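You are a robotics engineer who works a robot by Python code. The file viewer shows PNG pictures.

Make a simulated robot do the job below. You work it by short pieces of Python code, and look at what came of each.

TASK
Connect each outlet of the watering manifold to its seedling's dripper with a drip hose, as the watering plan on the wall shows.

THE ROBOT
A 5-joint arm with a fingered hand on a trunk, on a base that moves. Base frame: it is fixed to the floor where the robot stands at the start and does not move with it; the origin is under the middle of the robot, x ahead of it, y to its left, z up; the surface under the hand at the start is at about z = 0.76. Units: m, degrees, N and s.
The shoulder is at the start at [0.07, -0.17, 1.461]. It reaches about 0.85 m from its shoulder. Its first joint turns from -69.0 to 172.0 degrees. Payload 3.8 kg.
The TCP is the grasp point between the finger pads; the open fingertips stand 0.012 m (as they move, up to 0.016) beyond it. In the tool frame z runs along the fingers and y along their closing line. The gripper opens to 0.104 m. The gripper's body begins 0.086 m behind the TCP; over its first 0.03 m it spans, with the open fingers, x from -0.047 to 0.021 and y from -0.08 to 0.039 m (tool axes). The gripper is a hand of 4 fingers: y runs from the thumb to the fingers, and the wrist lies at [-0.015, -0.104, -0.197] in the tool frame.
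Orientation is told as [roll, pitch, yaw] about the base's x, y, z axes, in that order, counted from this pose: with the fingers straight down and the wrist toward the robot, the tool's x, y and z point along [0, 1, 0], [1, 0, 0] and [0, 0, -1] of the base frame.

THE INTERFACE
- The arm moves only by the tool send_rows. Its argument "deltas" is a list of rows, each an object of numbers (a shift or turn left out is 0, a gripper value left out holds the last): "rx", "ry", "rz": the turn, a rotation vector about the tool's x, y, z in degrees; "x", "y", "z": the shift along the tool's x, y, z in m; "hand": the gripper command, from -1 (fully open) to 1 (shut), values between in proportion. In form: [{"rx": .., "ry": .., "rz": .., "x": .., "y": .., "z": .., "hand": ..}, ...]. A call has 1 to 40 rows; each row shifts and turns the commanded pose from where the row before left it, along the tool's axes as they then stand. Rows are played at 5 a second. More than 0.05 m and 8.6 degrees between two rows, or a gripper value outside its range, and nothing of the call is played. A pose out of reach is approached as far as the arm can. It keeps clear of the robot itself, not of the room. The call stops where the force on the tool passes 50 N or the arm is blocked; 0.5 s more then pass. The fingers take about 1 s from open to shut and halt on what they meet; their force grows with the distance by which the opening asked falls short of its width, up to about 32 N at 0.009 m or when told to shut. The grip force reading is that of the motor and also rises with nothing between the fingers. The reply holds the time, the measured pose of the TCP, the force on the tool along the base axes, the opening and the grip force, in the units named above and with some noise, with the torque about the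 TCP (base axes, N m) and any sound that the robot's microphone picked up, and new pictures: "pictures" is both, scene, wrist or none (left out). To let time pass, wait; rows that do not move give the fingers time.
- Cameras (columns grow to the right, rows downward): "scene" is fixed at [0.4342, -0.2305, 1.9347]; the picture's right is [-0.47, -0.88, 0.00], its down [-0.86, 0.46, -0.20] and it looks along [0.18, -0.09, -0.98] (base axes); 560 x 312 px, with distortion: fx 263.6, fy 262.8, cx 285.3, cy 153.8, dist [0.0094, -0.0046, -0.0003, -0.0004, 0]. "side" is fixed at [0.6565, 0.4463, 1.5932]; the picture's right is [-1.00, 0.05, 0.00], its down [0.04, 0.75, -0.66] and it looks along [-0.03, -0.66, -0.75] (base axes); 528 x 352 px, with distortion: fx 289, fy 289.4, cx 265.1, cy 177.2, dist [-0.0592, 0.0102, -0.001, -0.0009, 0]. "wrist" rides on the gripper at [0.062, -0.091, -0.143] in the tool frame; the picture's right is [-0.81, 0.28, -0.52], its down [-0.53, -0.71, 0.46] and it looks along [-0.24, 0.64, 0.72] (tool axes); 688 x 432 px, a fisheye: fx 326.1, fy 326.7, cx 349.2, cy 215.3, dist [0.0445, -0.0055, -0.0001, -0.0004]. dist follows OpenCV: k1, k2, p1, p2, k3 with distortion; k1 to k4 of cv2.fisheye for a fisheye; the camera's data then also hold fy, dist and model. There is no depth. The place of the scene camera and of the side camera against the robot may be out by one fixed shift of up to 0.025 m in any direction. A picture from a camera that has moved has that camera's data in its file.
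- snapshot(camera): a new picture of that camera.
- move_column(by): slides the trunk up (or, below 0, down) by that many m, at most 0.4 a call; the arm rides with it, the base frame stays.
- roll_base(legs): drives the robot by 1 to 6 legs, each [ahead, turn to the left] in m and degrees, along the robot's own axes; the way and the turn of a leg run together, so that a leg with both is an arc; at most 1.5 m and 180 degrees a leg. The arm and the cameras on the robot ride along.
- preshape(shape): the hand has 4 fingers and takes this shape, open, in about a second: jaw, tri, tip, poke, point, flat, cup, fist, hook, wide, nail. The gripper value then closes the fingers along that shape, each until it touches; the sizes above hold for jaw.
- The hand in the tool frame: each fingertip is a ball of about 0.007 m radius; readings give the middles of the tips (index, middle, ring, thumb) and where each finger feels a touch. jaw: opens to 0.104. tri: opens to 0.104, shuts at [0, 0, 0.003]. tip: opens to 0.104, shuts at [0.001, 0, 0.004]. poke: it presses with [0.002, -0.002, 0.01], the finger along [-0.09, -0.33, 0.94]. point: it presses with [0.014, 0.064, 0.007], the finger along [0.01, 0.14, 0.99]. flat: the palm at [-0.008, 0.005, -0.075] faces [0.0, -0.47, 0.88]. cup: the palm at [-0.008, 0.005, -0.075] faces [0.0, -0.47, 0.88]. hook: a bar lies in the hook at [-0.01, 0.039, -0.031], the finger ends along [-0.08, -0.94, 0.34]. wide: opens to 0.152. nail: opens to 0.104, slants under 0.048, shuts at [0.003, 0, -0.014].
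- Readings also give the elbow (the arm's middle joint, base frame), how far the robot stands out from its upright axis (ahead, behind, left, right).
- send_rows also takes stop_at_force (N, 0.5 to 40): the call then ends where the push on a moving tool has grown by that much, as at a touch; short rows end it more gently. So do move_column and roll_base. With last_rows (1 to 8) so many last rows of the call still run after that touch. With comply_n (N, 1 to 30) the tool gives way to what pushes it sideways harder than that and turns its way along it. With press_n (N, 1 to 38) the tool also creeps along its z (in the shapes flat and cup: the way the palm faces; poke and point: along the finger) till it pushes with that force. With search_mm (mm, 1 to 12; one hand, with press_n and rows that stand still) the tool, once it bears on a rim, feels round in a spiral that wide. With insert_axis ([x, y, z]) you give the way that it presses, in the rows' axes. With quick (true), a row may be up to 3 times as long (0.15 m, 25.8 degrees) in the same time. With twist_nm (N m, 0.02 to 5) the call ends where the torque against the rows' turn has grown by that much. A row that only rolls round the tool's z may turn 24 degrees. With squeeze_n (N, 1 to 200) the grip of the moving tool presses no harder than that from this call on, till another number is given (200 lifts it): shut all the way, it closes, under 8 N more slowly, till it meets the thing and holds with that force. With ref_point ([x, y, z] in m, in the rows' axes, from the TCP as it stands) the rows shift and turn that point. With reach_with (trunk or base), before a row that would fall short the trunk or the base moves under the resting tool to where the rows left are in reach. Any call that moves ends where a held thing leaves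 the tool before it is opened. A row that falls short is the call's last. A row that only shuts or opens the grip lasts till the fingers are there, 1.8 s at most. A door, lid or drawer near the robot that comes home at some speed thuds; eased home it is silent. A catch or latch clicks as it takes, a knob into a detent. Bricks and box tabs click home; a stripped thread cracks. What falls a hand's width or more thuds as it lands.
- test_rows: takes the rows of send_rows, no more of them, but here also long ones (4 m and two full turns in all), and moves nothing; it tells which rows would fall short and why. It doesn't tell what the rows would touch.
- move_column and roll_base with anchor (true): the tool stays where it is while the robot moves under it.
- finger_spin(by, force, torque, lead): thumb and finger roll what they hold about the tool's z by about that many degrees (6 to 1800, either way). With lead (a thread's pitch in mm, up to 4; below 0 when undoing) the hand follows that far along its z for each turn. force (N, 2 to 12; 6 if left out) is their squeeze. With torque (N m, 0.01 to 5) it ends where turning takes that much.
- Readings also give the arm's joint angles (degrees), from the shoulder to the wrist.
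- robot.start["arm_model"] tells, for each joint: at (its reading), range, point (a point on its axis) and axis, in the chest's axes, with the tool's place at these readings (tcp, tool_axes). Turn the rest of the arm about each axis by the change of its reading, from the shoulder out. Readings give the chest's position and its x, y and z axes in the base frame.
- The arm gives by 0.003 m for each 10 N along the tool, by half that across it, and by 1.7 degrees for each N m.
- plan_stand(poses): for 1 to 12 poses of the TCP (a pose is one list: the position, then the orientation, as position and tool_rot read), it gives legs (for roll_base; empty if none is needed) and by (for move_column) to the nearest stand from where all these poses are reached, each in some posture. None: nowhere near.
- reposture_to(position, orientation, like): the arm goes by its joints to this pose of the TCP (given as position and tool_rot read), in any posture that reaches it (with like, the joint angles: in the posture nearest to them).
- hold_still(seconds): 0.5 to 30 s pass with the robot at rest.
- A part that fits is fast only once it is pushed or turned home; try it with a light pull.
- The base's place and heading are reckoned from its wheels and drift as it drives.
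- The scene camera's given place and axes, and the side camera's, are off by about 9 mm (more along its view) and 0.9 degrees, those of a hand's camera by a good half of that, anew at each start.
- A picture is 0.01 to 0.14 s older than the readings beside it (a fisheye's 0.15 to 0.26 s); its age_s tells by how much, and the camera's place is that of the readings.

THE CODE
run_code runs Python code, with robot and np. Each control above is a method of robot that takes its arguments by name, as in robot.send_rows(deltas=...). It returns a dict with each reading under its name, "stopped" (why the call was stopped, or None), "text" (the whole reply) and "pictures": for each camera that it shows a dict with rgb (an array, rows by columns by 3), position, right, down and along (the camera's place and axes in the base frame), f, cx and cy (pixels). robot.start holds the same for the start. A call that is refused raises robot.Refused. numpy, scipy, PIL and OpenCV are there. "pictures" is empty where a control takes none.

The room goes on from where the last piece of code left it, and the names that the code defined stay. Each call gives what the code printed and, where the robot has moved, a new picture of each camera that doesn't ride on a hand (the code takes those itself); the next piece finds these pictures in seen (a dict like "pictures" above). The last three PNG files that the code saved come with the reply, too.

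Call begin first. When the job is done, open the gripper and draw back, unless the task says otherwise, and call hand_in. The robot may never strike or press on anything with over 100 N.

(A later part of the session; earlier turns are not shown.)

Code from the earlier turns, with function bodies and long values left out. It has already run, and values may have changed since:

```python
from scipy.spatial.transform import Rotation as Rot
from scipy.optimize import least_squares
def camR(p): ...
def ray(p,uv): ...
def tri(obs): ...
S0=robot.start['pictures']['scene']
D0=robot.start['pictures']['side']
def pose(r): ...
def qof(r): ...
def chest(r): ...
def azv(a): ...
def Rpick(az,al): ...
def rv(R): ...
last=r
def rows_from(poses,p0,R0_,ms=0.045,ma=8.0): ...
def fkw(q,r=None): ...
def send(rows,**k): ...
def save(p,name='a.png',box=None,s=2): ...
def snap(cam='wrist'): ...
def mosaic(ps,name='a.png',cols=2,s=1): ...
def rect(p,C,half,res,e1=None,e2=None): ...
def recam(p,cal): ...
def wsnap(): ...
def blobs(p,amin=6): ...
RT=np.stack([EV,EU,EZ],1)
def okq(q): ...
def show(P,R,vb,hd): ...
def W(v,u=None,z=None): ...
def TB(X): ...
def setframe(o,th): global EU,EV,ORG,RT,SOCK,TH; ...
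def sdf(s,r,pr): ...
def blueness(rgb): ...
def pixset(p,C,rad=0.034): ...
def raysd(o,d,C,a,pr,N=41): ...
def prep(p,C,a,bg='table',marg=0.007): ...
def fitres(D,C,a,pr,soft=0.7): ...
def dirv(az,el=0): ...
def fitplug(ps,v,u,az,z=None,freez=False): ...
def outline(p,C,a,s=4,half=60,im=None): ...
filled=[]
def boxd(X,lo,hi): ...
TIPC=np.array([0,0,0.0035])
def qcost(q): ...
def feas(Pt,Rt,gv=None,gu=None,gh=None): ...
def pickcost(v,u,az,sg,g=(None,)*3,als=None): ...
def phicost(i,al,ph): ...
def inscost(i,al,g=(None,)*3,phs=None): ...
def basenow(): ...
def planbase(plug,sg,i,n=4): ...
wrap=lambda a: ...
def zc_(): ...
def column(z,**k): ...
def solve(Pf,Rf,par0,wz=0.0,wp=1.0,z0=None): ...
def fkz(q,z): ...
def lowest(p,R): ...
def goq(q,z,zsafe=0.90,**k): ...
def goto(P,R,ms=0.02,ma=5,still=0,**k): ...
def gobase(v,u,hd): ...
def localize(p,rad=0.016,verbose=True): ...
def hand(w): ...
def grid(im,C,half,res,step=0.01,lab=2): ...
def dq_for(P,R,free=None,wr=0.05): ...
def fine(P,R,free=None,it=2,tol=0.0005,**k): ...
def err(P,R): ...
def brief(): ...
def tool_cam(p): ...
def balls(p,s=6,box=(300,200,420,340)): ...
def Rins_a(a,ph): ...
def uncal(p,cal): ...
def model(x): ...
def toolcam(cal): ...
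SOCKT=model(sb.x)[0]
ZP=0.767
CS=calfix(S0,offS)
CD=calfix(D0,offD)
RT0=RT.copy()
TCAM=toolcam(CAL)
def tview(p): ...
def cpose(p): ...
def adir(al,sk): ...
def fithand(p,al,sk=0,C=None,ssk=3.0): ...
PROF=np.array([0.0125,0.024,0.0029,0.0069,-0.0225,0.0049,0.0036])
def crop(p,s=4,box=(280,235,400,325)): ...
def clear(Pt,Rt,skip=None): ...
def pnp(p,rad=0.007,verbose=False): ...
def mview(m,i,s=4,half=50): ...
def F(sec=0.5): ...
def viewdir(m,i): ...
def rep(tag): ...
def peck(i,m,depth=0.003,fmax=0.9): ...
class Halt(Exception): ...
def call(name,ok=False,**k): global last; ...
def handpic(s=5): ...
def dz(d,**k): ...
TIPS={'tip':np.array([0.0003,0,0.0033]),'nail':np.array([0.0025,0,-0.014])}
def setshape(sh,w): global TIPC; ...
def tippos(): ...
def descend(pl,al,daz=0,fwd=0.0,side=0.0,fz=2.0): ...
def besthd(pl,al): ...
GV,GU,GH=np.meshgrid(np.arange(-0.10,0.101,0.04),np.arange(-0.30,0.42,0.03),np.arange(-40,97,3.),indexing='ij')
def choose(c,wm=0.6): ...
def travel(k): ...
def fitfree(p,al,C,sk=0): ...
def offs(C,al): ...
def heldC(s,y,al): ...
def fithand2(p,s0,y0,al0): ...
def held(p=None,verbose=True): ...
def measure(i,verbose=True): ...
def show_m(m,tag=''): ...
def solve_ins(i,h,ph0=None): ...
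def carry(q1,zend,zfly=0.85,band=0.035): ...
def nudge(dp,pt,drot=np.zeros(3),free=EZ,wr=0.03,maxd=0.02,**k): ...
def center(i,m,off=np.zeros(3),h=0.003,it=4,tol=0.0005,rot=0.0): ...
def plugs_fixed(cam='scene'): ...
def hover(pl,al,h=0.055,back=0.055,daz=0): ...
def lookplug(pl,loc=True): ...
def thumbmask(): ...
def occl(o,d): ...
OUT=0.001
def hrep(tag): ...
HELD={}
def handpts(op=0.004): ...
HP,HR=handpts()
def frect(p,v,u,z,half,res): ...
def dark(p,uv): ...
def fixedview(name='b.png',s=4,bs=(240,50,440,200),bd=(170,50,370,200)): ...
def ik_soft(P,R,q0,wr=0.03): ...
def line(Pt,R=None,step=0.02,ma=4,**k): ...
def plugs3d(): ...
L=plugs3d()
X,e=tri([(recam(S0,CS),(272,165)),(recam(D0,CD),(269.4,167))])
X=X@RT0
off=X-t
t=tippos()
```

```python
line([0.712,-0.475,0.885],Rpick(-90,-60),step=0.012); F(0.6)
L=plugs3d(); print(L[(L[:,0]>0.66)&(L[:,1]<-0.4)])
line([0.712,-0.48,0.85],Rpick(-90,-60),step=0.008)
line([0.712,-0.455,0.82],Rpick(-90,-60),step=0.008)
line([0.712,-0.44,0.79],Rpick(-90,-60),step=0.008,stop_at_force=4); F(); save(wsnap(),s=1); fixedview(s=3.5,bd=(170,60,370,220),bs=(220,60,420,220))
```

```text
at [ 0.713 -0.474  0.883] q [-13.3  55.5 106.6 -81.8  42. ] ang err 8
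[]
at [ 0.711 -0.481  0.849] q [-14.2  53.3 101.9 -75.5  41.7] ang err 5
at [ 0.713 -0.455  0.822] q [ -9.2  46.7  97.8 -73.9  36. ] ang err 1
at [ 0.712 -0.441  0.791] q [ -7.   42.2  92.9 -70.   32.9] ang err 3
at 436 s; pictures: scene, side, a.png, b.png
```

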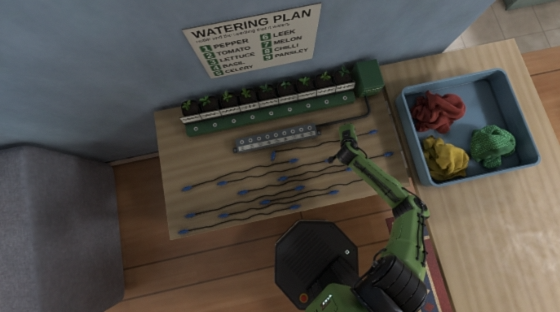

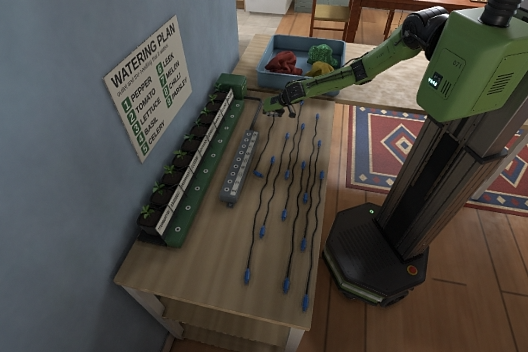

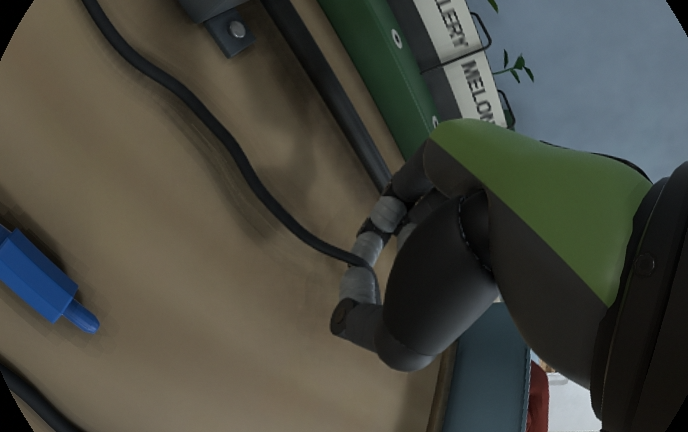

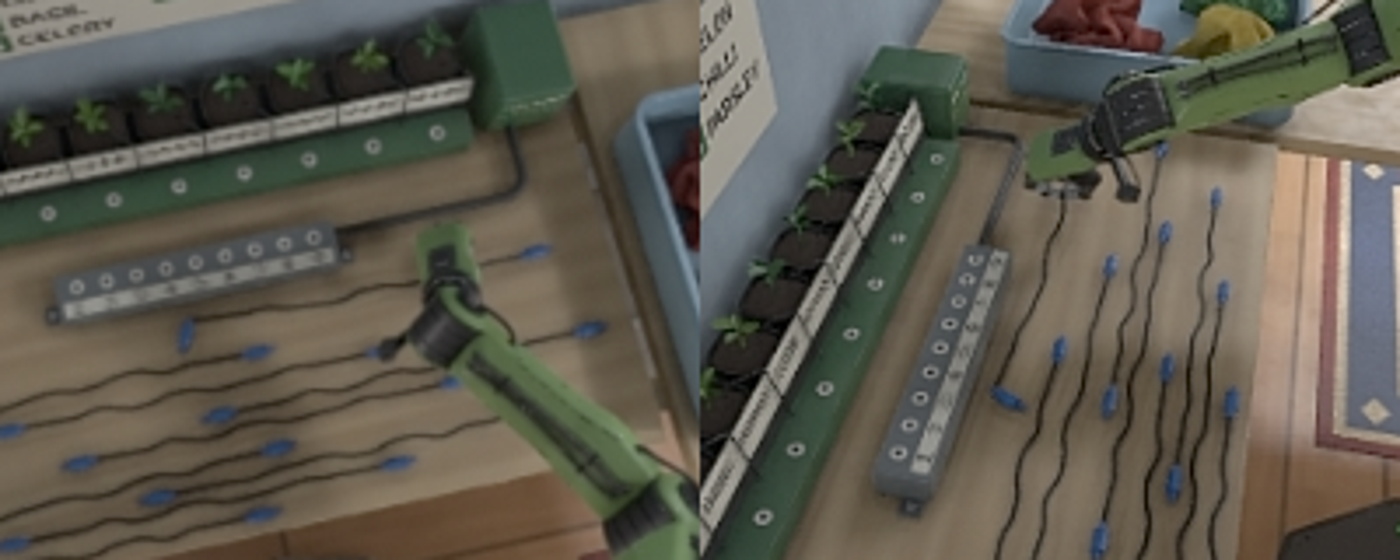

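```python
dz(-0.012,stop_at_force=3); call('send_rows',deltas=[{'hand':hand(0.024)},{},{}]); dz(0.15)
def amap(name='a.png',n=3,res=0.0008,cam='scene'):
    ps=[snap(cam) for _ in range(n)]; p=recam(ps[0],CS if cam=='scene' else CD); p['rgb']=np.mean([x['rgb'] for x in ps],0).astype(np.uint8)
    im=frect(p,0.68,-0.13,0.767,(0.55,0.27),res)
    if name: save(im,name,s=1)
    return im
goq([-30,70,120,-50,40],1.40,zsafe=0.9); amap(); print(plugs_fixed().round(3).tolist())
```

```text
[[0.711, -0.564], [0.7, -0.096], [0.659, -0.18], [0.637, 0.297], [0.628, -0.338], [0.628, 0.142], [0.591, -0.12], [0.57, -0.417], [0.569, 0.062], [0.536, -0.18], [0.521, 0.298], [0.508, -0.026], [0.489, 0.162], [0.487, -0.321], [0.461, -0.144], [0.46, 0.336]]
at 444 s; pictures: scene, side, a.png
```

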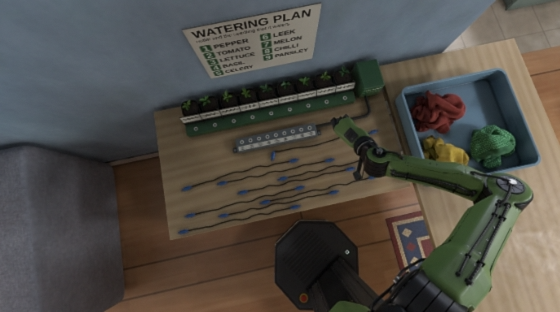

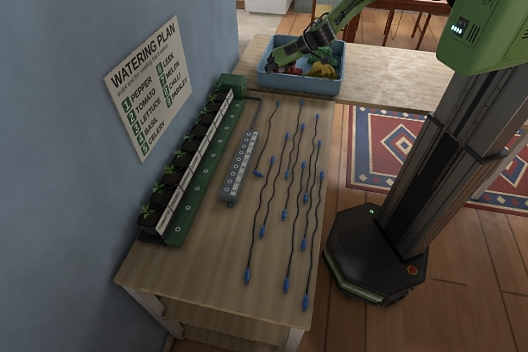

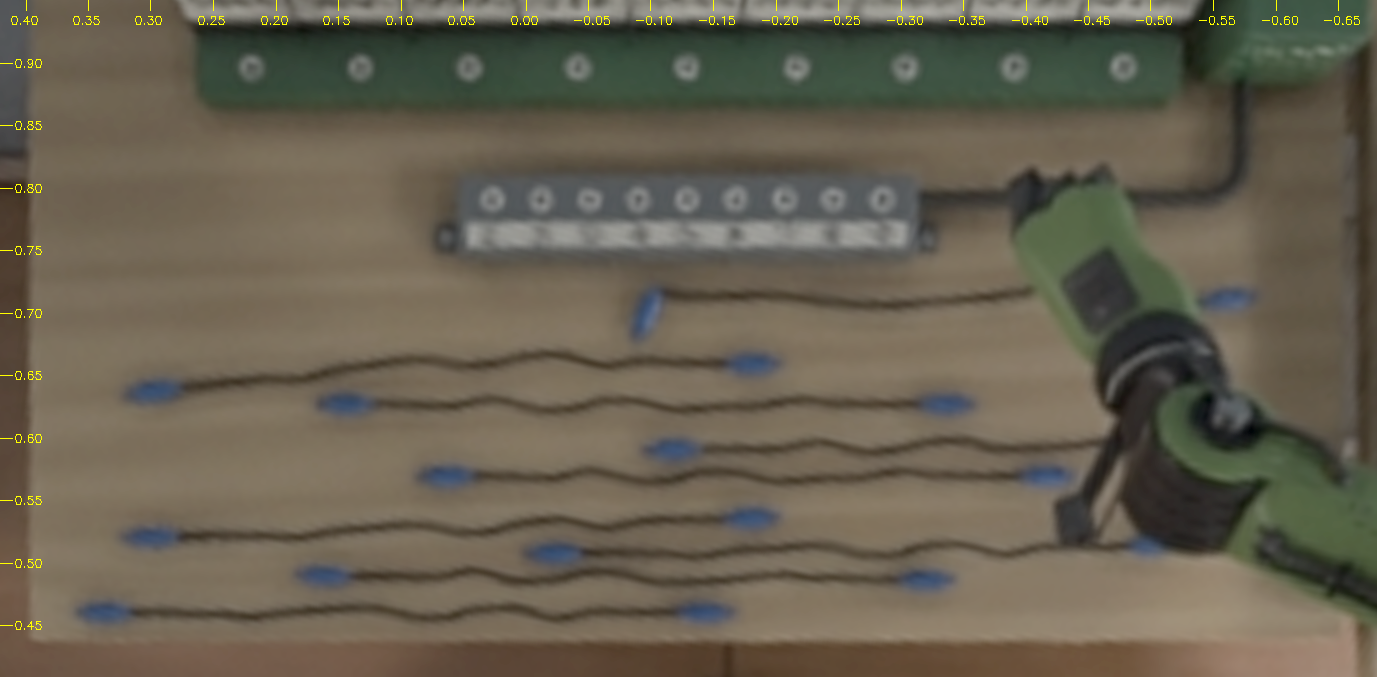

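```python
ALP={1:(63,66,61),-1:(-38,-36,-41)}; ALI={1:65,-1:-42}
def pickcost(v,u,az,sg,g=(None,)*3,als=None):
    cs=[];als=als or ALP[sg]
    for k,al in enumerate(als):
        Rt=RT.T@Rpick(az,al); c,z=feas(np.array([v,u,ZP+0.001])-Rt@TIPC,Rt,*g); cs.append(c+0.5*(k>0))
    cs=np.array(cs); return cs.min(0),np.array(als)[cs.argmin(0)],None
def phicost(i,al,ph):
    Rt=RT.T@Rins_a(adir(al,0),ph); Pt=SOCKT[i]+[0,0,0.0135]-Rt@TIPC; h,s=clear(Pt,Rt,i)
    return (np.inf if h<0.0 else (max(0,0.008-h)/0.004)**2+(max(0,0.005-s)/0.012)**2),Pt,Rt,h,s
def clear(Pt,Rt,skip=None):
    X=Pt+HP@Rt.T; hard=[boxd(X,(0.921,-0.515,0),(1.1,0.26,0.857)),boxd(X,(0.94,-0.515,0),(1.1,0.26,0.92)),boxd(X,(0.88,-0.64,0),(1.1,-0.53,0.875)),boxd(X,(0.3,-1.2,0),(0.92,-0.69,0.87)),X[:,2]-0.76,
        boxd(X,(0.743,-0.31,0),(0.802,0.052,0.7962))+0.005,boxd(X,(0.862,-0.515,0),(0.93,0.26,0.7962))+0.005]; soft=[np.full(len(X),.1)]
    for i in filled:
        if i==skip: continue
        s=SOCKT[i]; dh=np.hypot(X[:,0]-s[0],X[:,1]-s[1])
        hard.append(np.hypot(dh,np.maximum(X[:,2]-0.826,0))-0.0072); soft.append(np.hypot(dh,np.maximum(X[:,2]-0.85,0))-0.003)
    return (np.min(hard,0)-HR).min(),(np.min(soft,0)-HR).min()
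def inscost(i,al,g=(None,)*3):
    phs=np.arange(-54,61,4); cs=[]
    for ph in phs:
        c0,Pt,Rt,h,s=phicost(i,al,ph)
        if np.isfinite(c0): c,z=feas(Pt,Rt,*g); cs.append(c+c0+(ph/80)**2)
    if not cs: raise Halt('no clear yaw')
    return np.min(cs,0)
def plan(pl,sg,i):
    cp=pickcost(*pl[:3],sg)[0]; ci=inscost(i,ALI[sg]); print('clear',[(int(ph),round(phicost(i,ALI[sg],ph)[3]*1e3)) for ph in range(-50,51,10)],'min',cp.min().round(2),ci.min().round(2))
    return choose(cp+ci)
pl=(0.711,-0.564,-85); k=plan(pl,-1,15); travel(k)
s=hover(pl,-38); x,iou,pc=lookplug(pl); save(pc,s=1)
```

```text
clear [(-50, 11), (-40, 11), (-30, 10), (-20, 7), (-10, 6), (0, -1), (10, -7), (20, -13), (30, -17), (40, -20), (50, -21)] min 0.02 0.13
stand 0.02 -0.21 47 cost 0.17 0.25
base [ 0.0215 -0.2064 46.4787]
plug [  0.7126  -0.5616 -83.0876] iou 0.89 rings 0
at 455 s; pictures: scene, side, a.png
```

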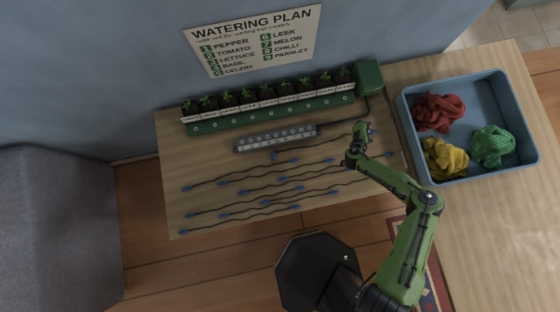

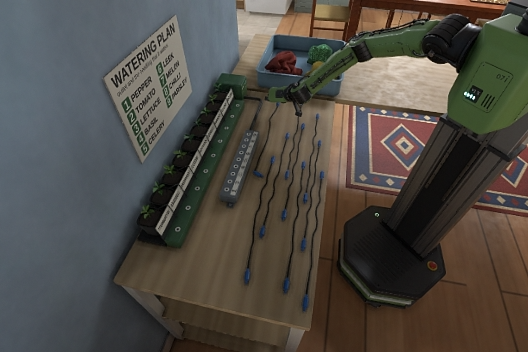

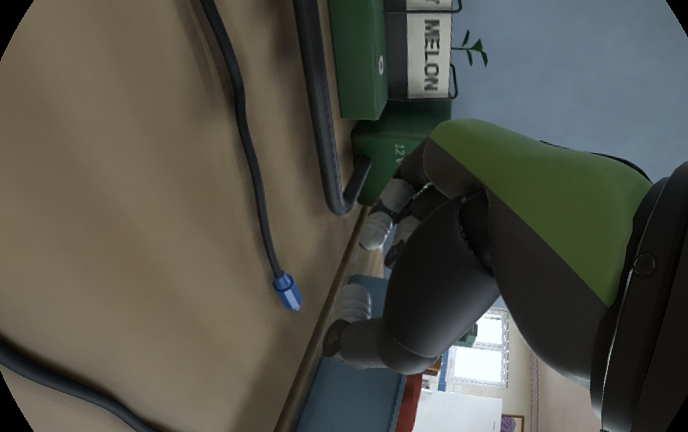

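```python
ALP[-1]=(-41,-39,-44); ALI[-1]=-44
pa=pc; dz(0.08); x,iou,pc=lookplug(x); x,e=fitplug([pa,pc],*x[:3]); print(x,e)
def grab(x,al,fwd=-0.002,side=0.0,daz=0,fz=4.0,sq=20):
    global HELD
    s,f0=descend(x,al,daz=daz,fwd=fwd,side=side,fz=fz); out=[crop(wsnap(),3,(300,215,430,335))]
    call('send_rows',deltas=[{'hand':1.0},{},{}],squeeze_n=10); dz(0.012); call('send_rows',deltas=[{'hand':1.0},{},{}],squeeze_n=sq)
    HELD=dict(s=-fwd,y=-0.0015,al=s['par']); t=last.get('touch') or [None]*4; print('tips',last['fingertips'][0],last['fingertips'][3],'touch',t)
    p=wsnap(); out.append(crop(p,3,(300,215,430,335))); save(np.hstack(out),s=1); held(p)
    out.append(outline(tview(p),HELD['C'],adir(HELD['al'],0),3,60)); save(np.hstack(out),s=1)
grab(x,-41)
```

```text
plug [  0.7129  -0.5614 -84.114 ] iou 0.91 rings 1
[  0.713   -0.5614 -83.6503   0.767    0.    ] 0.12891760931132348
al -40.0 err (array([ 0.7,  0.2, -2.1]), array([-0. ,  0.1, -0. ])) tip z 0.7669 F [-0.3 -0.4  5.2] touch [[0.005, 0.0145, -0.0061], None, None, [0.0073, -0.015, -0.0083]]
tips [0.003, 0.0098, -0.0132] [0.0032, -0.014, -0.0154] touch [[0.0022, 0.0051, -0.0117], None, None, [0.0009, -0.0079, -0.0116]]
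held s 5.0 y -3.0 al -39.1 iou 0.77
at 477 s; pictures: scene, side, a.png
```

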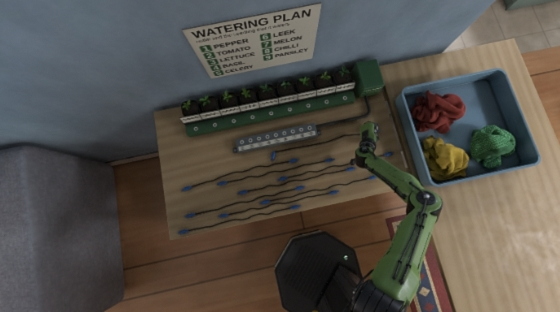

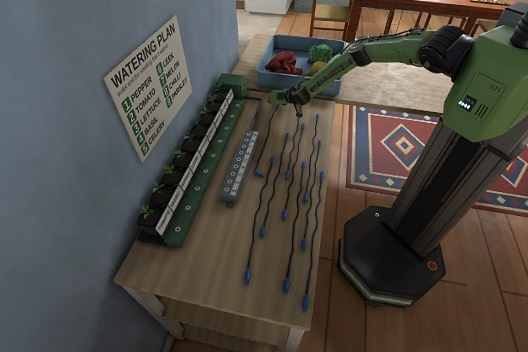

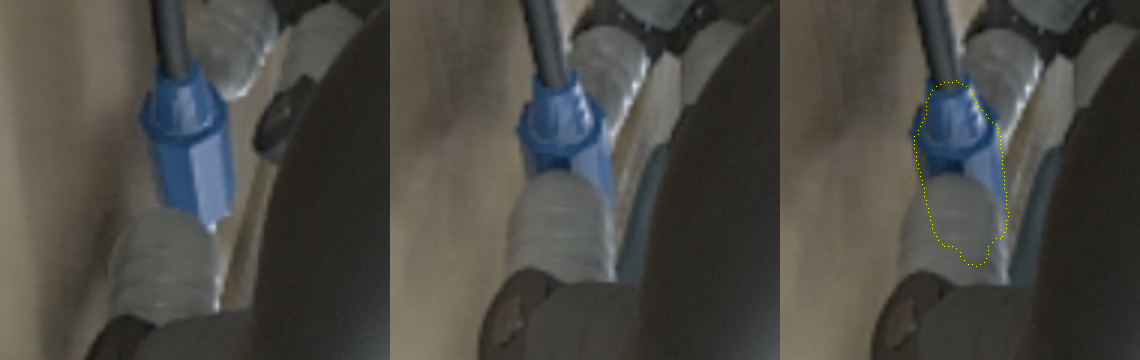

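```python
def bluemask(px):
    px=px.astype(float); R_,G_,B_=px[...,0],px[...,1],px[...,2]
    b=(B_-0.5*(R_+G_))/(B_+0.5*(R_+G_)+30)
    return np.clip((b-0.075)/0.075,0,1)
def prep2(t,C,a,marg):
    gx,gy=pixset(t,C); d=ray(t,np.c_[gx,gy]); k=raysd(t['position'],d,C,a,PROF,15)<marg
    gx,gy,d=gx[k],gy[k],d[k]; px=t['rgb'][gy,gx].astype(float); y=bluemask(px)
    return [t['position'],d,y,np.linalg.norm(C-t['position'])/t['f'],px]
def heldC(s,y,al,out=None):
    a=adir(al,0); n=np.array([-a[2],0,a[0]])*np.sign(al); return TIPC+a*s+n*(OUT if out is None else out)+[0,y,0]
def fithand3(p,H):
    t=tview(p); neg=H['al']<0; ft=last['fingertips']; ym=(ft[0][1]+ft[3][1])/2*0.5-0.0008
    x=np.array([H['s']*1e3,(H.get('out',OUT) if neg else H['y'])*1e3,H['al'],0.])
    CC=lambda y:heldC(y[0]/1e3,ym,y[2],y[1]/1e3) if neg else heldC(y[0]/1e3,y[1]/1e3,y[2])
    for marg,soft in ((0.009,2.0),(0.005,1.0),(0.0025,0.6)):
        D=prep2(t,CC(x),adir(x[2],0),marg); occ=occl(D[0],D[1])
        if D[2].sum()<120: raise Halt('plug not seen in the hand')
        def mod(y): return 1/(1+np.exp(np.clip(raysd(D[0],D[1],CC(y),adir(y[2],0),PROF+np.array([0,y[3],y[3],y[3],-y[3],y[3],y[3]])/1e3,51)/(soft*D[3]),-30,30)))
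        def f(y):
            y=y-100; m=mod(y); return np.r_[(m-D[2])*np.where(occ&(m>D[2]),0,1)/0.5,(y[3]-0.3)/0.15,(y[0]-H['s']*1e3)/1.0]
        s=least_squares(f,x+100,diff_step=3e-4,max_nfev=15); x=s.x-100
    m=mod(x); iou=np.minimum(m,D[2]).sum()/np.maximum(np.where(occ,D[2],m),D[2]).sum()
    return dict(s=x[0]/1e3,y=ym if neg else x[1]/1e3,out=x[1]/1e3 if neg else OUT,al=x[2],C=CC(x),iou=iou,dr=x[3])
def hstr(): return f"s {HELD['s']*1e3:.1f} y {HELD['y']*1e3:.1f} out {HELD['out']*1e3:.1f} al {HELD['al']:.1f} iou {HELD['iou']:.2f}"
def held(p=None,verbose=True):
    p=p or wsnap(); H=fithand3(p,HELD)
    if H['iou']<0.55 or abs(H['s'])>0.012 or abs(H['y'])>0.007 or abs(H['out'])>0.007: raise Halt(f'held fit bad {H}')
    HELD.update(H)
    if verbose: print('held',hstr())
    return p
def show_m(m,tag=''): print(f"{tag} tip-socket {m['d'].round(1)} tilt {np.degrees((m['aw']@RT)[:2]).round(1)} | {hstr()} rings {len(m['ids'])}")
HELD=dict(s=0.003,y=-0.002,al=-40); p=held(); print(HELD)
mk=(bluemask(p['rgb'])*255).astype(np.uint8); q=dict(p); q['rgb']=np.dstack([mk]*3)
mosaic([outline(tview(p),HELD['C'],adir(HELD['al'],0),5,45),outline(tview(q),HELD['C'],adir(HELD['al'],0),5,45)])
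si=solve_ins(15,0.03)
```

```text
held s 4.3 y -1.9 out 1.3 al -38.6 iou 0.87
{'s': np.float64(0.004259122784206255), 'y': -0.00185, 'al': np.float64(-38.627014187978595), 'out': np.float64(0.0012811113875744126), 'C': array([ 0.0008, -0.0019, -0.0099]), 'iou': np.float64(0.8719260978665774), 'dr': np.float64(-0.04077630323357084)}
ins {'c': np.float64(0.131), 'q': array([ 22.402,  46.306,  54.326, -52.105, 111.755]), 'z': np.float64(1.232), 'ph': np.float64(-21.0), 'hard': np.float64(0.011), 'soft': np.float64(0.055)}
at 477 s; pictures: a.png
```

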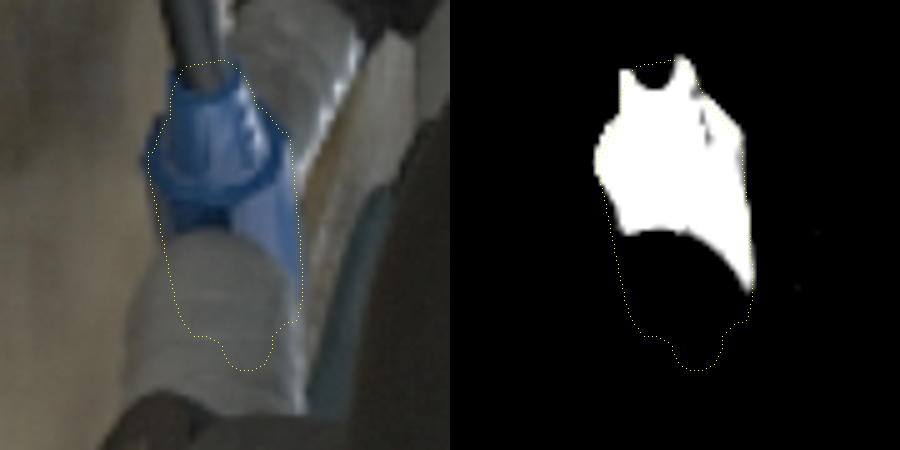

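```python
def occl(o,d):
    P,r=thumbmask()
    if HELD and HELD['al']<0:
        a=adir(HELD['al'],0); C=HELD.get('C',TIPC); P=np.r_[P,[C-a*t for t in (0.023,0.026,0.029)]]; r=np.r_[r,[0.0012]*3]
    X=P-o; t=d@X.T; dist=np.sqrt(np.maximum((X**2).sum(1)[None]-t**2,0)); return (dist<r+0.002).any(1)
held(p)
carry(si['q'],si['z']); F(); p=wsnap(); localize(p); m=measure(15); out=[mview(m,15)]
m=center(15,m,h=0.02,rot=1.0); out.append(mview(m,15)); mosaic(out); save(m['p'],'w.png',s=1)
```

```text
held s 3.0 y -1.9 out 1.2 al -39.4 iou 0.92
loc [14] shift [ 1.19 -0.34 -0.  ] res mm 0.0
 tip-socket [-0.7 -4.3 27.8] tilt [-0.6 -0.5] | s 4.6 y -1.8 out 1.7 al -39.5 iou 0.92 rings 1
centered tip-socket [ 0.2 -0.1 20.2] tilt [-0.1  0.1] | s 4.4 y -2.0 out 2.0 al -38.7 iou 0.92 rings 1
at 492 s; pictures: scene, side, a.png, w.png
```

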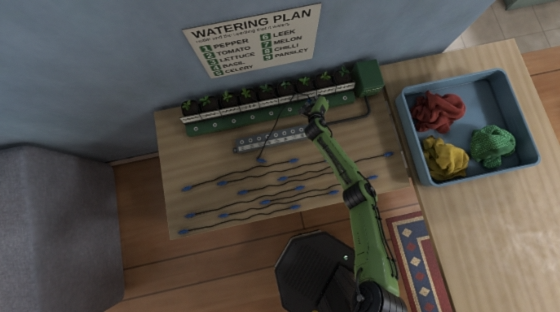

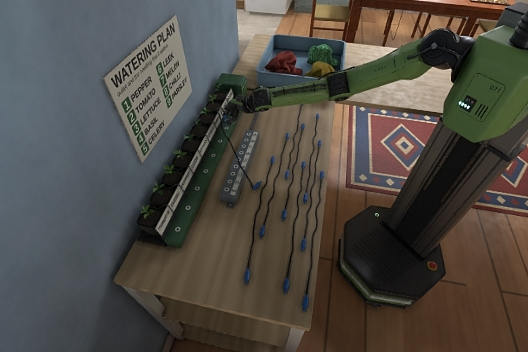

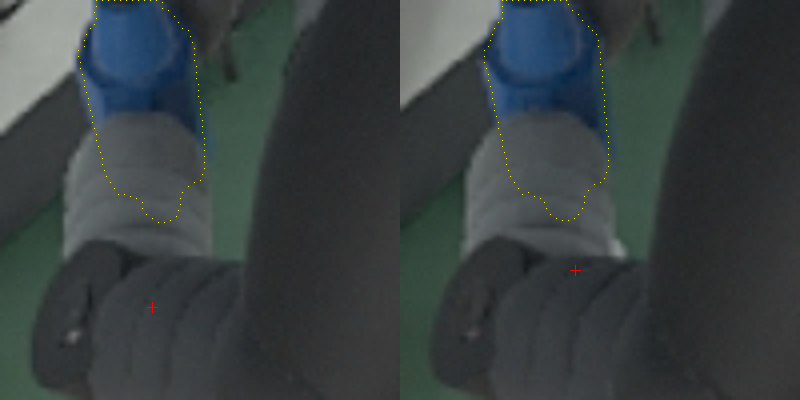

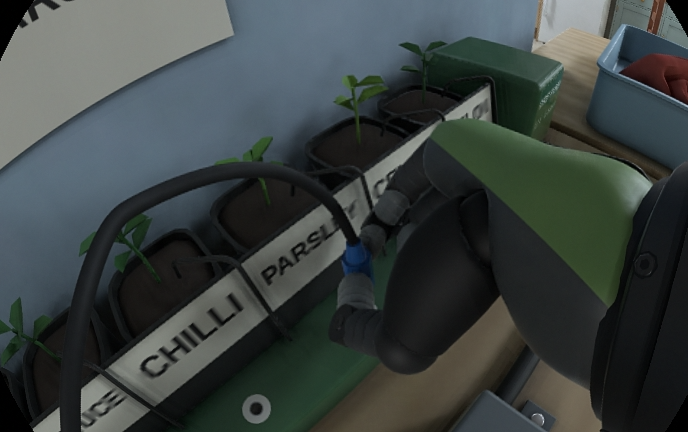

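```python
def steps(i,m,zend,fmax,f0,step=0.001):
    h=m['d'][2]/1e3; log=[]
    while h>zend:
        dz(-step); h-=step; f=(F()-f0)@RT; log.append((round(h*1e3,1),f.round(1).tolist()))
        if f[2]>fmax or np.linalg.norm(f[:2])>max(4,fmax*.7): break
    print(log); m=measure(i); return m,f
m=center(15,m,h=0.004); f0=F(); m,f=steps(15,m,-0.005,2.5,f0); save(mview(m,15),s=1)
```

```text
centered tip-socket [0.4 0.1 4.9] tilt [-0.4 -0.3] | s 4.0 y -2.0 out 2.1 al -39.2 iou 0.93 rings 1
[(np.float64(3.9), [-0.6, 0.3, 0.5]), (np.float64(2.9), [-0.2, 0.3, 0.3]), (np.float64(1.9), [-0.8, -0.2, 0.5]), (np.float64(0.9), [-0.2, 0.1, 0.3]), (np.float64(-0.1), [-0.3, 0.2, 0.4]), (np.float64(-1.1), [-0.2, -0.1, 0.0]), (np.float64(-2.1), [-0.0, -0.3, 2.4]), (np.float64(-3.1), [1.5, -1.7, 0.7]), (np.float64(-4.1), [0.5, -0.8, 1.6]), (np.float64(-5.1), [0.8, -1.1, 1.8])]
 tip-socket [ 2.1  1.  -5. ] tilt [2.2 1.2] | s 3.3 y -1.6 out 3.7 al -36.1 iou 0.93 rings 1
at 508 s; pictures: scene, side, a.png
```

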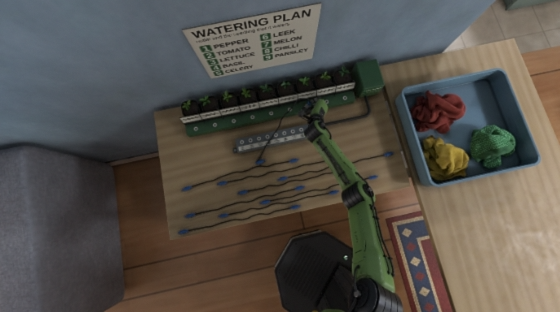

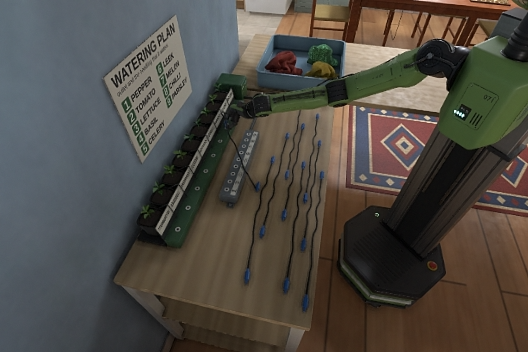

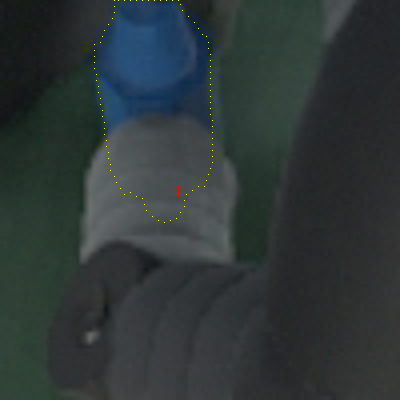

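```python
def steps(i,m,zend,fmax,f0,step=0.001,meas=True):
    h=m['d'][2]/1e3; log=''
    while h>zend:
        dz(-step); h-=step; f=(F()-f0)@RT; log+=f' {h*1e3:.1f}:({f[0]:.1f},{f[1]:.1f},{f[2]:.1f})'
        if f[2]>fmax or np.linalg.norm(f[:2])>max(4,fmax*.7): break
    print(log); m=measure(i); return m,f
m,f=steps(15,m,-0.016,10,f0); brief(); save(mview(m,15),s=1)
```

```text
-6.0:(-0.4,-1.0,2.6) -7.0:(0.2,-1.1,2.6) -8.0:(0.2,-0.6,2.9) -9.0:(-0.2,-0.2,4.3) -10.0:(-0.1,-0.6,4.5) -11.0:(-0.4,-0.4,6.2) -12.0:(-0.2,-1.3,6.4) -13.0:(-0.4,-1.2,7.5) -14.0:(-0.5,-1.1,8.3) -15.0:(-0.7,-1.0,8.5) -16.0:(-0.7,-0.8,10.4)
 tip-socket [  1.5   0.4 -10.5] tilt [0.4 0. ] | s 3.3 y -1.8 out 2.5 al -38.6 iou 0.93 rings 1
contact_force: [-0.9, -2.3, 10.2] | mean force: [-0.53, -0.75, 9.97] | moment: [-0.03, 0.04, -0.04] | fingertips: [[0.0042, 0.0095, -0.0129], [-0.0098, -0.0025, -0.0584], [-0.0251, -0.0044, -0.0658], [0.0029, -0.0135, -0.0154]] | touch: [[0.0015, 0.0049, -0.0104], -, -, [0.0019, -0.0083, -0.0118]] | stops so far: 8, the hardest at 54 N
at 521 s; pictures: scene, side, a.png
```

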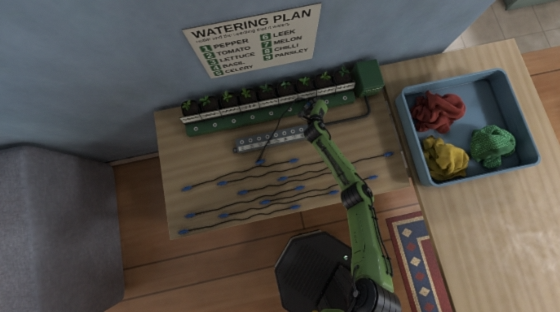

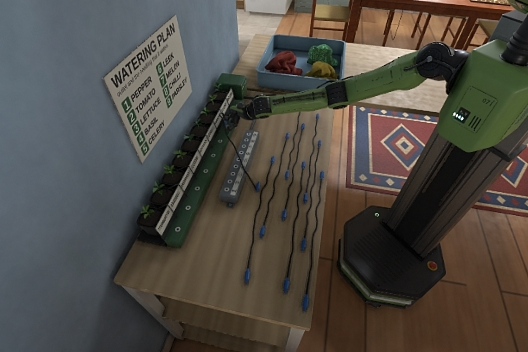

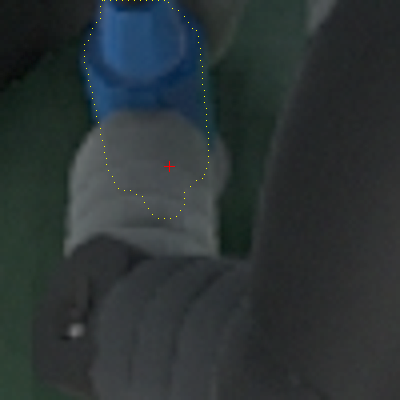

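```python
for k in range(4):
    dz(-0.0015); f=(F()-f0)@RT; m=measure(15,False); show_m(m,f'F {f.round(1)} toolz {m["P"][2]*1e3:.1f} read {last["position"][2]*1e3:.1f}')
    if f[2]>17: break
brief()
```

```text
SOUND heard: snap
F [ 0.6 -1.4  7.9] toolz 798.0 read 798.4 tip-socket [  0.5   0.  -13.2] tilt [ 0.2 -0.1] | s 3.4 y -1.8 out 2.2 al -38.8 iou 0.93 rings 1
F [-0.9 -1.3  9. ] toolz 795.9 read 796.6 tip-socket [  2.1   0.9 -14.9] tilt [1.  0.4] | s 3.1 y -1.8 out 2.5 al -37.8 iou 0.93 rings 1
F [ 1.1 -2.  10.7] toolz 797.0 read 796.4 tip-socket [  0.8   0.1 -14.1] tilt [0.6 0. ] | s 3.3 y -1.8 out 2.2 al -38.5 iou 0.93 rings 1
F [-1.  -3.  12.6] toolz 796.5 read 796.3 tip-socket [  1.8   0.4 -14.3] tilt [0.7 0.2] | s 3.1 y -1.6 out 2.5 al -38.2 iou 0.93 rings 1
contact_force: [-0.2, -3.5, 12.5] | mean force: [-1.43, -2.84, 12.16] | moment: [0.02, 0.07, -0.01] | fingertips: [[0.0032, 0.0099, -0.0136], [-0.0098, -0.0025, -0.0584], [-0.0251, -0.0044, -0.0658], [0.0026, -0.0132, -0.0166]] | touch: [[0.0025, 0.0056, -0.0111], -, -, [0.0009, -0.0076, -0.0109]] | stops so far: 8, the hardest at 54 N
at 525 s; pictures: scene, side
```

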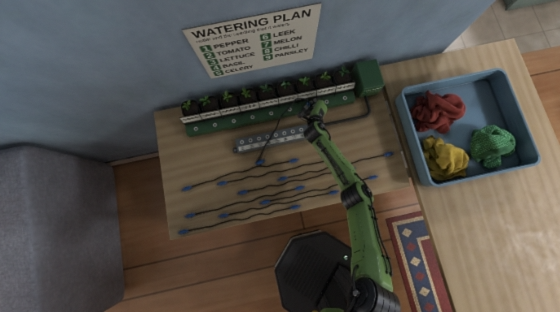

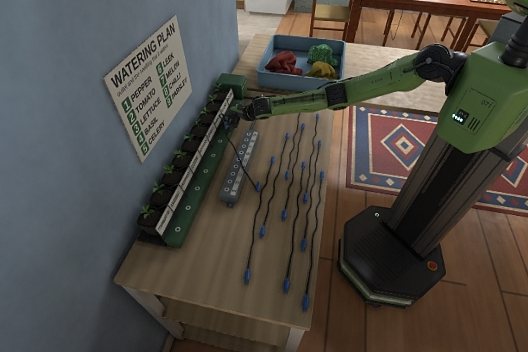

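```python
def pulltest(i,f0,fp=2.5):
    log=''; f=(F()-f0)@RT
    for k in range(14):
        dz(float(np.clip((f[2]+fp+0.5)*0.0004,0.001,0.004))); f=(F()-f0)@RT; log+=f' {f[2]:.1f}'
        if f[2]<-fp: break
    m=measure(i,False); show_m(m,'pull'+log); good=f[2]<-fp and m['d'][2]<-8
    for k in range(4):
        if abs(f[2])<0.8: break
        dz(float(np.clip(f[2]*0.0005,-0.002,0.002))); f=(F()-f0)@RT
    return good
def release(i,w=0.022,back=0.03):
    global HELD
    call('send_rows',deltas=[{'hand':hand(w)},{},{}]); HELD={}
    if i is not None and i not in filled: filled.append(i)
    P,R=pose(last); d=R[:,2]*[1,1,0]; d/=np.linalg.norm(d)
    nudge(-d*back+[0,0,0.010],TIPC,maxd=0.06,stop_at_force=5,still=1); dz(0.05,stop_at_force=4)
    if last['stopped']: raise Halt('caught on something while rising')
print(pulltest(15,f0)); release(15); F(); p=wsnap(); save(p,s=1); fixedview(s=3.5,bd=(170,60,370,220),bs=(220,60,420,220))
```

```text
pull 7.3 3.3 -1.8 -4.4 tip-socket [  2.1  -0.7 -14.5] tilt [0.9 0.3] | s 5.5 y -1.4 out 2.7 al -37.7 iou 0.93 rings 1
True
at 540 s; pictures: scene, side, a.png, b.png
```

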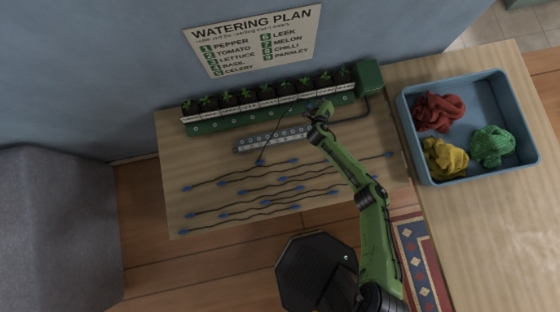

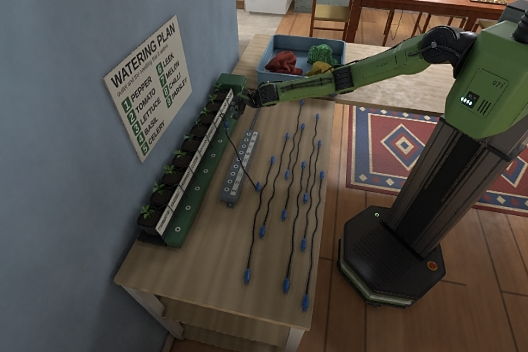

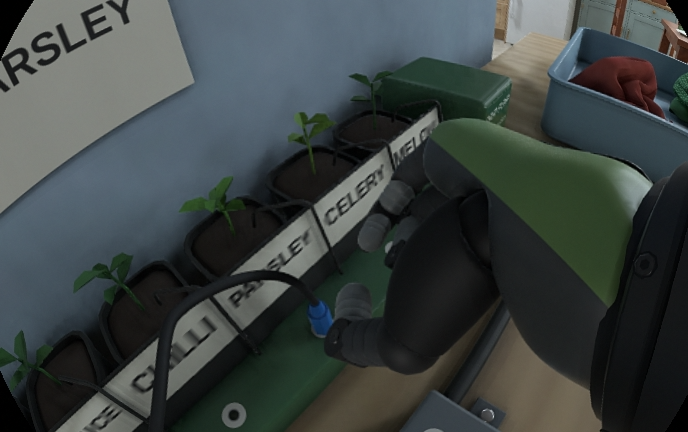

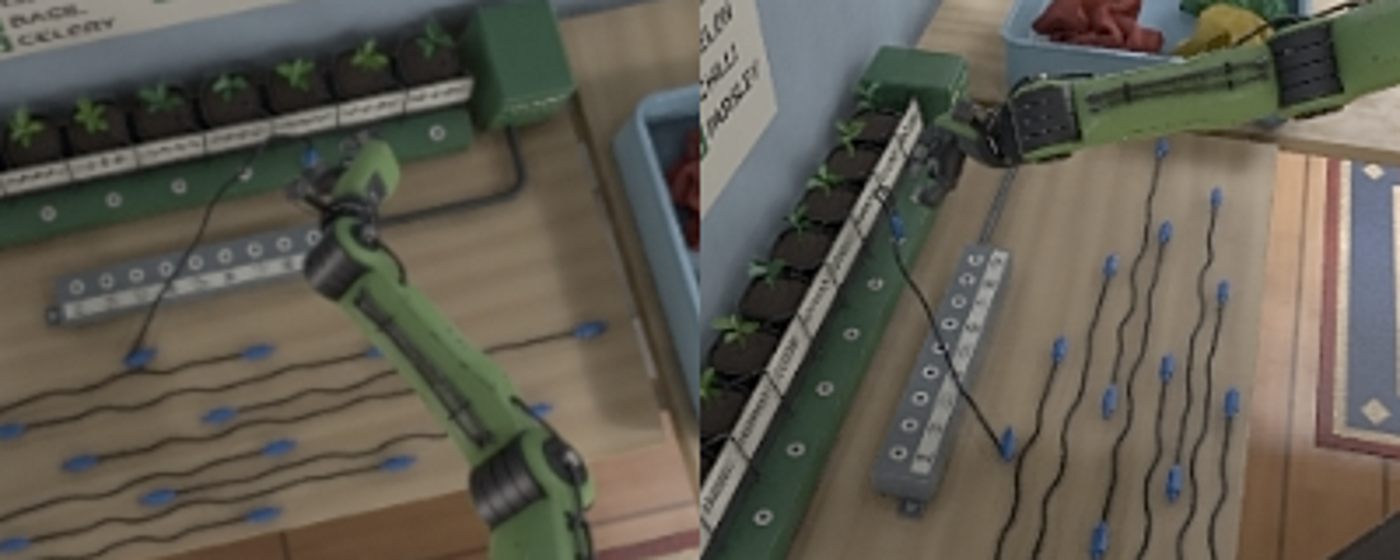

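```python
def overview(v,u,h=0.25):
    """put the wrist camera above table point (v,u), hand kept high; base stays"""
    tgt=W(v,u,0.767); c,Rc=chest(last); q0=qof(last); best=None
    for zc in (1.30,1.38,1.46):
        def f(q):
            p,R=fkz(q,zc); cp=p+R@TCAM['position']; d=tgt-cp; dist=np.linalg.norm(d); d/=dist
            want=camR(TCAM)@np.array([-0.42,-0.12,0.9])
            return np.r_[(R@want-d)*2,(dist-h-0.03)*6,(d[2]+1)*1.2,max(0,0.90-lowest(p,R))*40,qcost(q)*0.03,(q-q0)*0.0008]
        s=least_squares(f,np.clip(q0,[-50,2,32,-100,-150],[100,80,130,100,150]),bounds=([-51,1,31,-101,-151],[101,81,131,101,151]),max_nfev=40)
        if best is None or s.cost<best[0]: best=(s.cost,s.x,zc)
    goq(best[1],best[2],zsafe=0.90); F(); p=wsnap(); localize(p,verbose=False); return pnp(p)[0]
def wmap(p,v,u,half=(0.15,0.1),res=0.0004,z=0.767):
    C=W(v,u,z); im=rect(p,C,half,res)[0]; return grid((255*(im/255.)**0.75).astype(np.uint8),C,half,res,0.01,5)
p=overview(0.69,-0.05); save(wmap(p,0.70,-0.06),s=1); save(p,'w.png',s=1)
```

```text
at 548 s; pictures: scene, side, a.png, w.png
```

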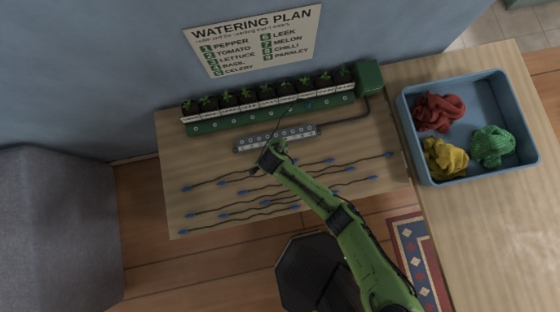

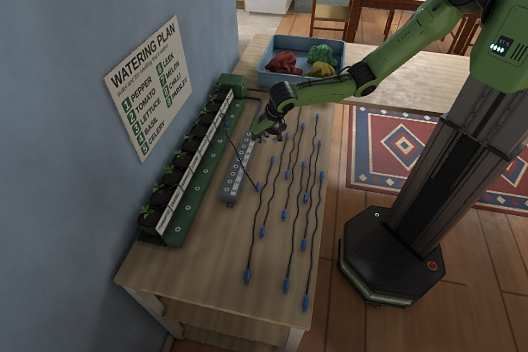

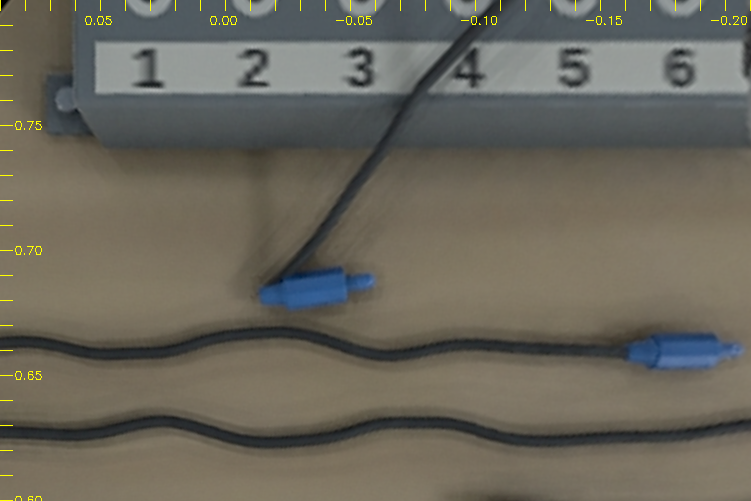

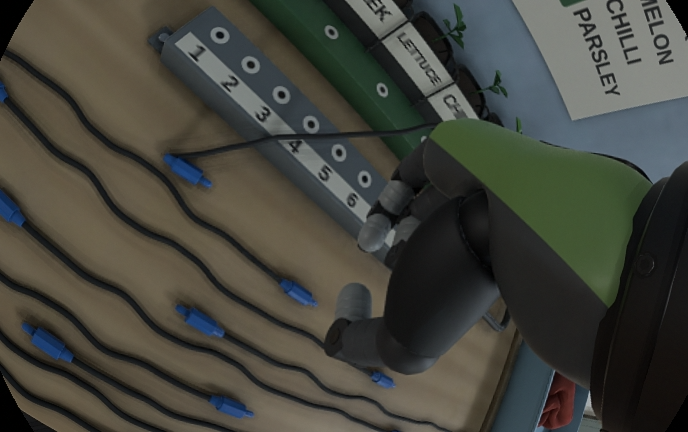

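```python
x,e=fitplug([p],0.685,-0.038,-83); print(x,e); PLX=x.copy()
def setshape(sh,w):
    global TIPC,HP,HR
    if last['shape']!=sh: call('preshape',shape=sh)
    TIPC=TIPS[sh]; HP,HR=handpts(); call('send_rows',deltas=[{'hand':hand(w)},{},{}])
setshape('tip',0.020)
def anycost(v,u,azs,als,g=(None,)*3):
    best=None
    for az in azs:
        for al in als:
            Rt=RT.T@Rpick(az,al); c,z=feas(np.array([v,u,ZP+0.001])-Rt@TIPC,Rt,*g); best=c if best is None else np.minimum(best,c)
    return best
cp=anycost(x[0],x[1],[x[2]],[-50,-55,-60,-65]); cq=anycost(0.70,-0.56,[-80,-90,-100,-110],[-50,-60,-70]); print(cp.min(),cq.min(),(cp+cq).min())
k=choose(cp+cq)
g=tuple(np.array([[GV[k]],[GU[k]],[GH[k]]])); print([(al,anycost(x[0],x[1],[x[2]],[al],g)) for al in (-50,-55,-60,-65)])
```

```text
[  0.6848  -0.0357 -82.1055   0.767    0.    ] 0.07856189522995531
0.018377290020918667 0.018714552594434677 1.7091623901775832
stand 0.06 -0.24 80 cost 2.49 2.79
[(-50, array([inf])), (-55, array([inf])), (-60, array([1.3461])), (-65, array([0.1774]))]
at 551 s; pictures: scene, side
```

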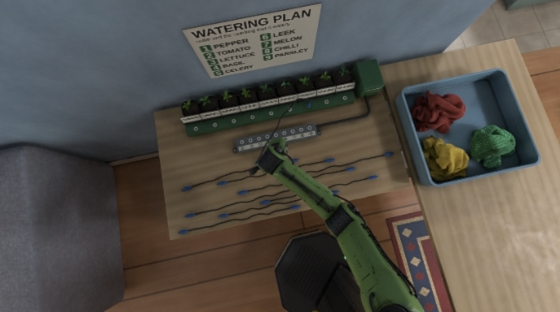

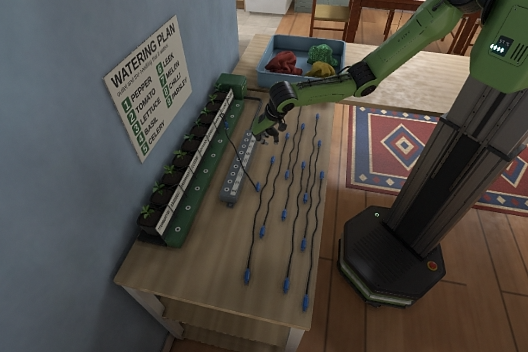

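```python
cp=anycost(x[0],x[1],[x[2]],[-60,-63]); k=choose(cp+cq.min(2,keepdims=True)); HD2=GH[k[0],k[1],cq[k[0],k[1]].argmin()]; print(HD2); travel(k)
def hover(pl,al,h=None,back=None,daz=0):
    if h is None: h,back=(0.055,0.055) if al>0 else (0.11,0.02 if al>-50 else 0.04)
    c=W(pl[0],pl[1],ZP)-back*azv(pl[2])+[0,0,h]; best=None
    for da in (0,-5,5,-10,10,-16,16):
        s=solve(lambda R:c-R@TIPC,lambda a:Rpick(pl[2]+daz+da,a),al,wp=0.3); s['c']+=(da/6)**2
        if best is None or s['c']<best['c']: best=s
        if best['c']<1: break
    s=best
    if not s['c']<12: raise Halt(f"hover not reachable {s['c']:.1f}")
    near=np.linalg.norm(np.array(last['position'])-s['P'])<0.12
    goq(s['q'],s['z'],zsafe=0.76+h-0.01 if near else 0.92); return s
s=hover(x,-61); x,iou,pc=lookplug(x); save(pc,'w.png',s=1); assert iou>0.75
s,f0=descend(x,-61,fwd=0.002,side=0.0015,fz=5.0); out=[crop(wsnap(),3,(280,200,430,335))]; save(np.hstack(out),s=1)
```

```text
stand 0.02 -0.21 80 cost 0.05 0.12
47.0
base [ 0.0228 -0.209  80.2695]
plug [  0.6846  -0.0355 -82.2229] iou 0.93 rings 7
al -61.0 err (array([-1.1,  0.9,  4.6]), array([-0.1, -0. , -0.5])) tip z 0.7736 F [-0.6 -0.3  5.6] touch None
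at 572 s; pictures: scene, side, w.png, a.png
```

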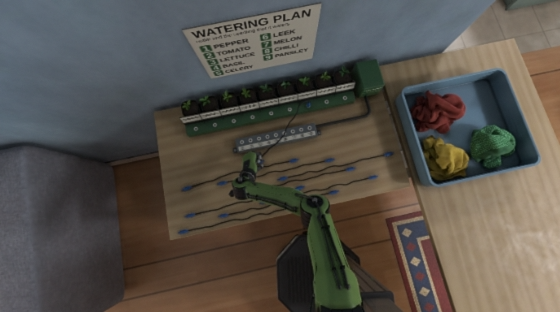

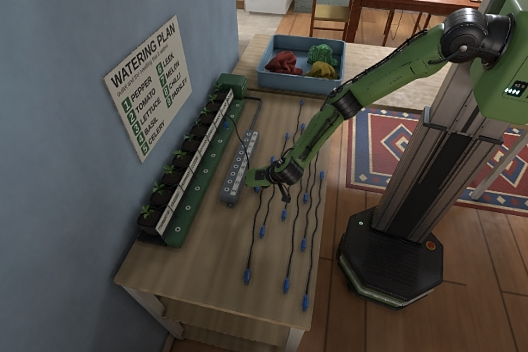

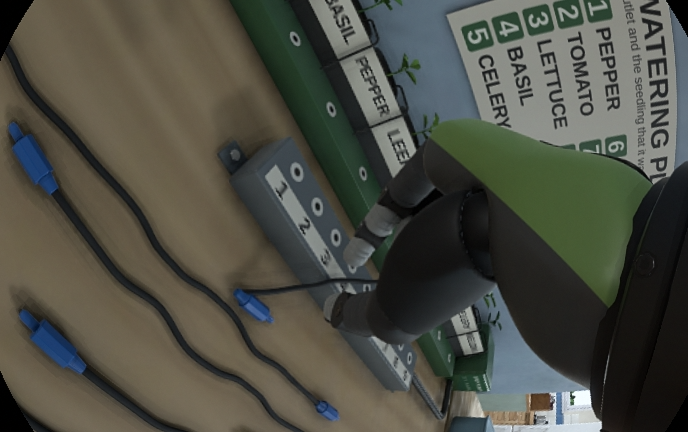

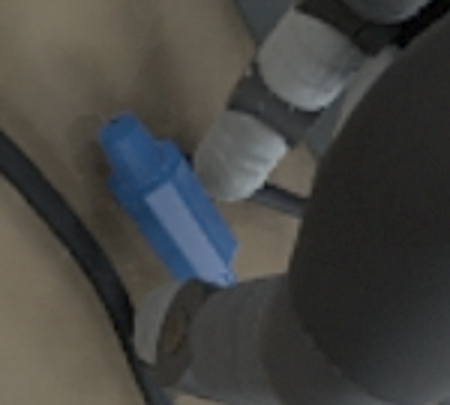

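```python
call('send_rows',deltas=[{'hand':hand(0.015)},{},{}],squeeze_n=6); f=F()-f0; print(tippos(),f.round(1),last.get('touch'))
for k in range(6):
    if f[2]>6: break
    dz(-0.0012); f=F()-f0; print(tippos(),f.round(1),last.get('touch'))
out.append(crop(wsnap(),3,(280,200,430,335))); save(np.hstack(out),s=1)
```

```text
[ 0.6868 -0.0367  0.7723] [1.4 0.1 4.5] None
[ 0.6868 -0.0364  0.7724] [ 0.8 -0.3  7.5] None
at 575 s; pictures: scene, side, a.png
```

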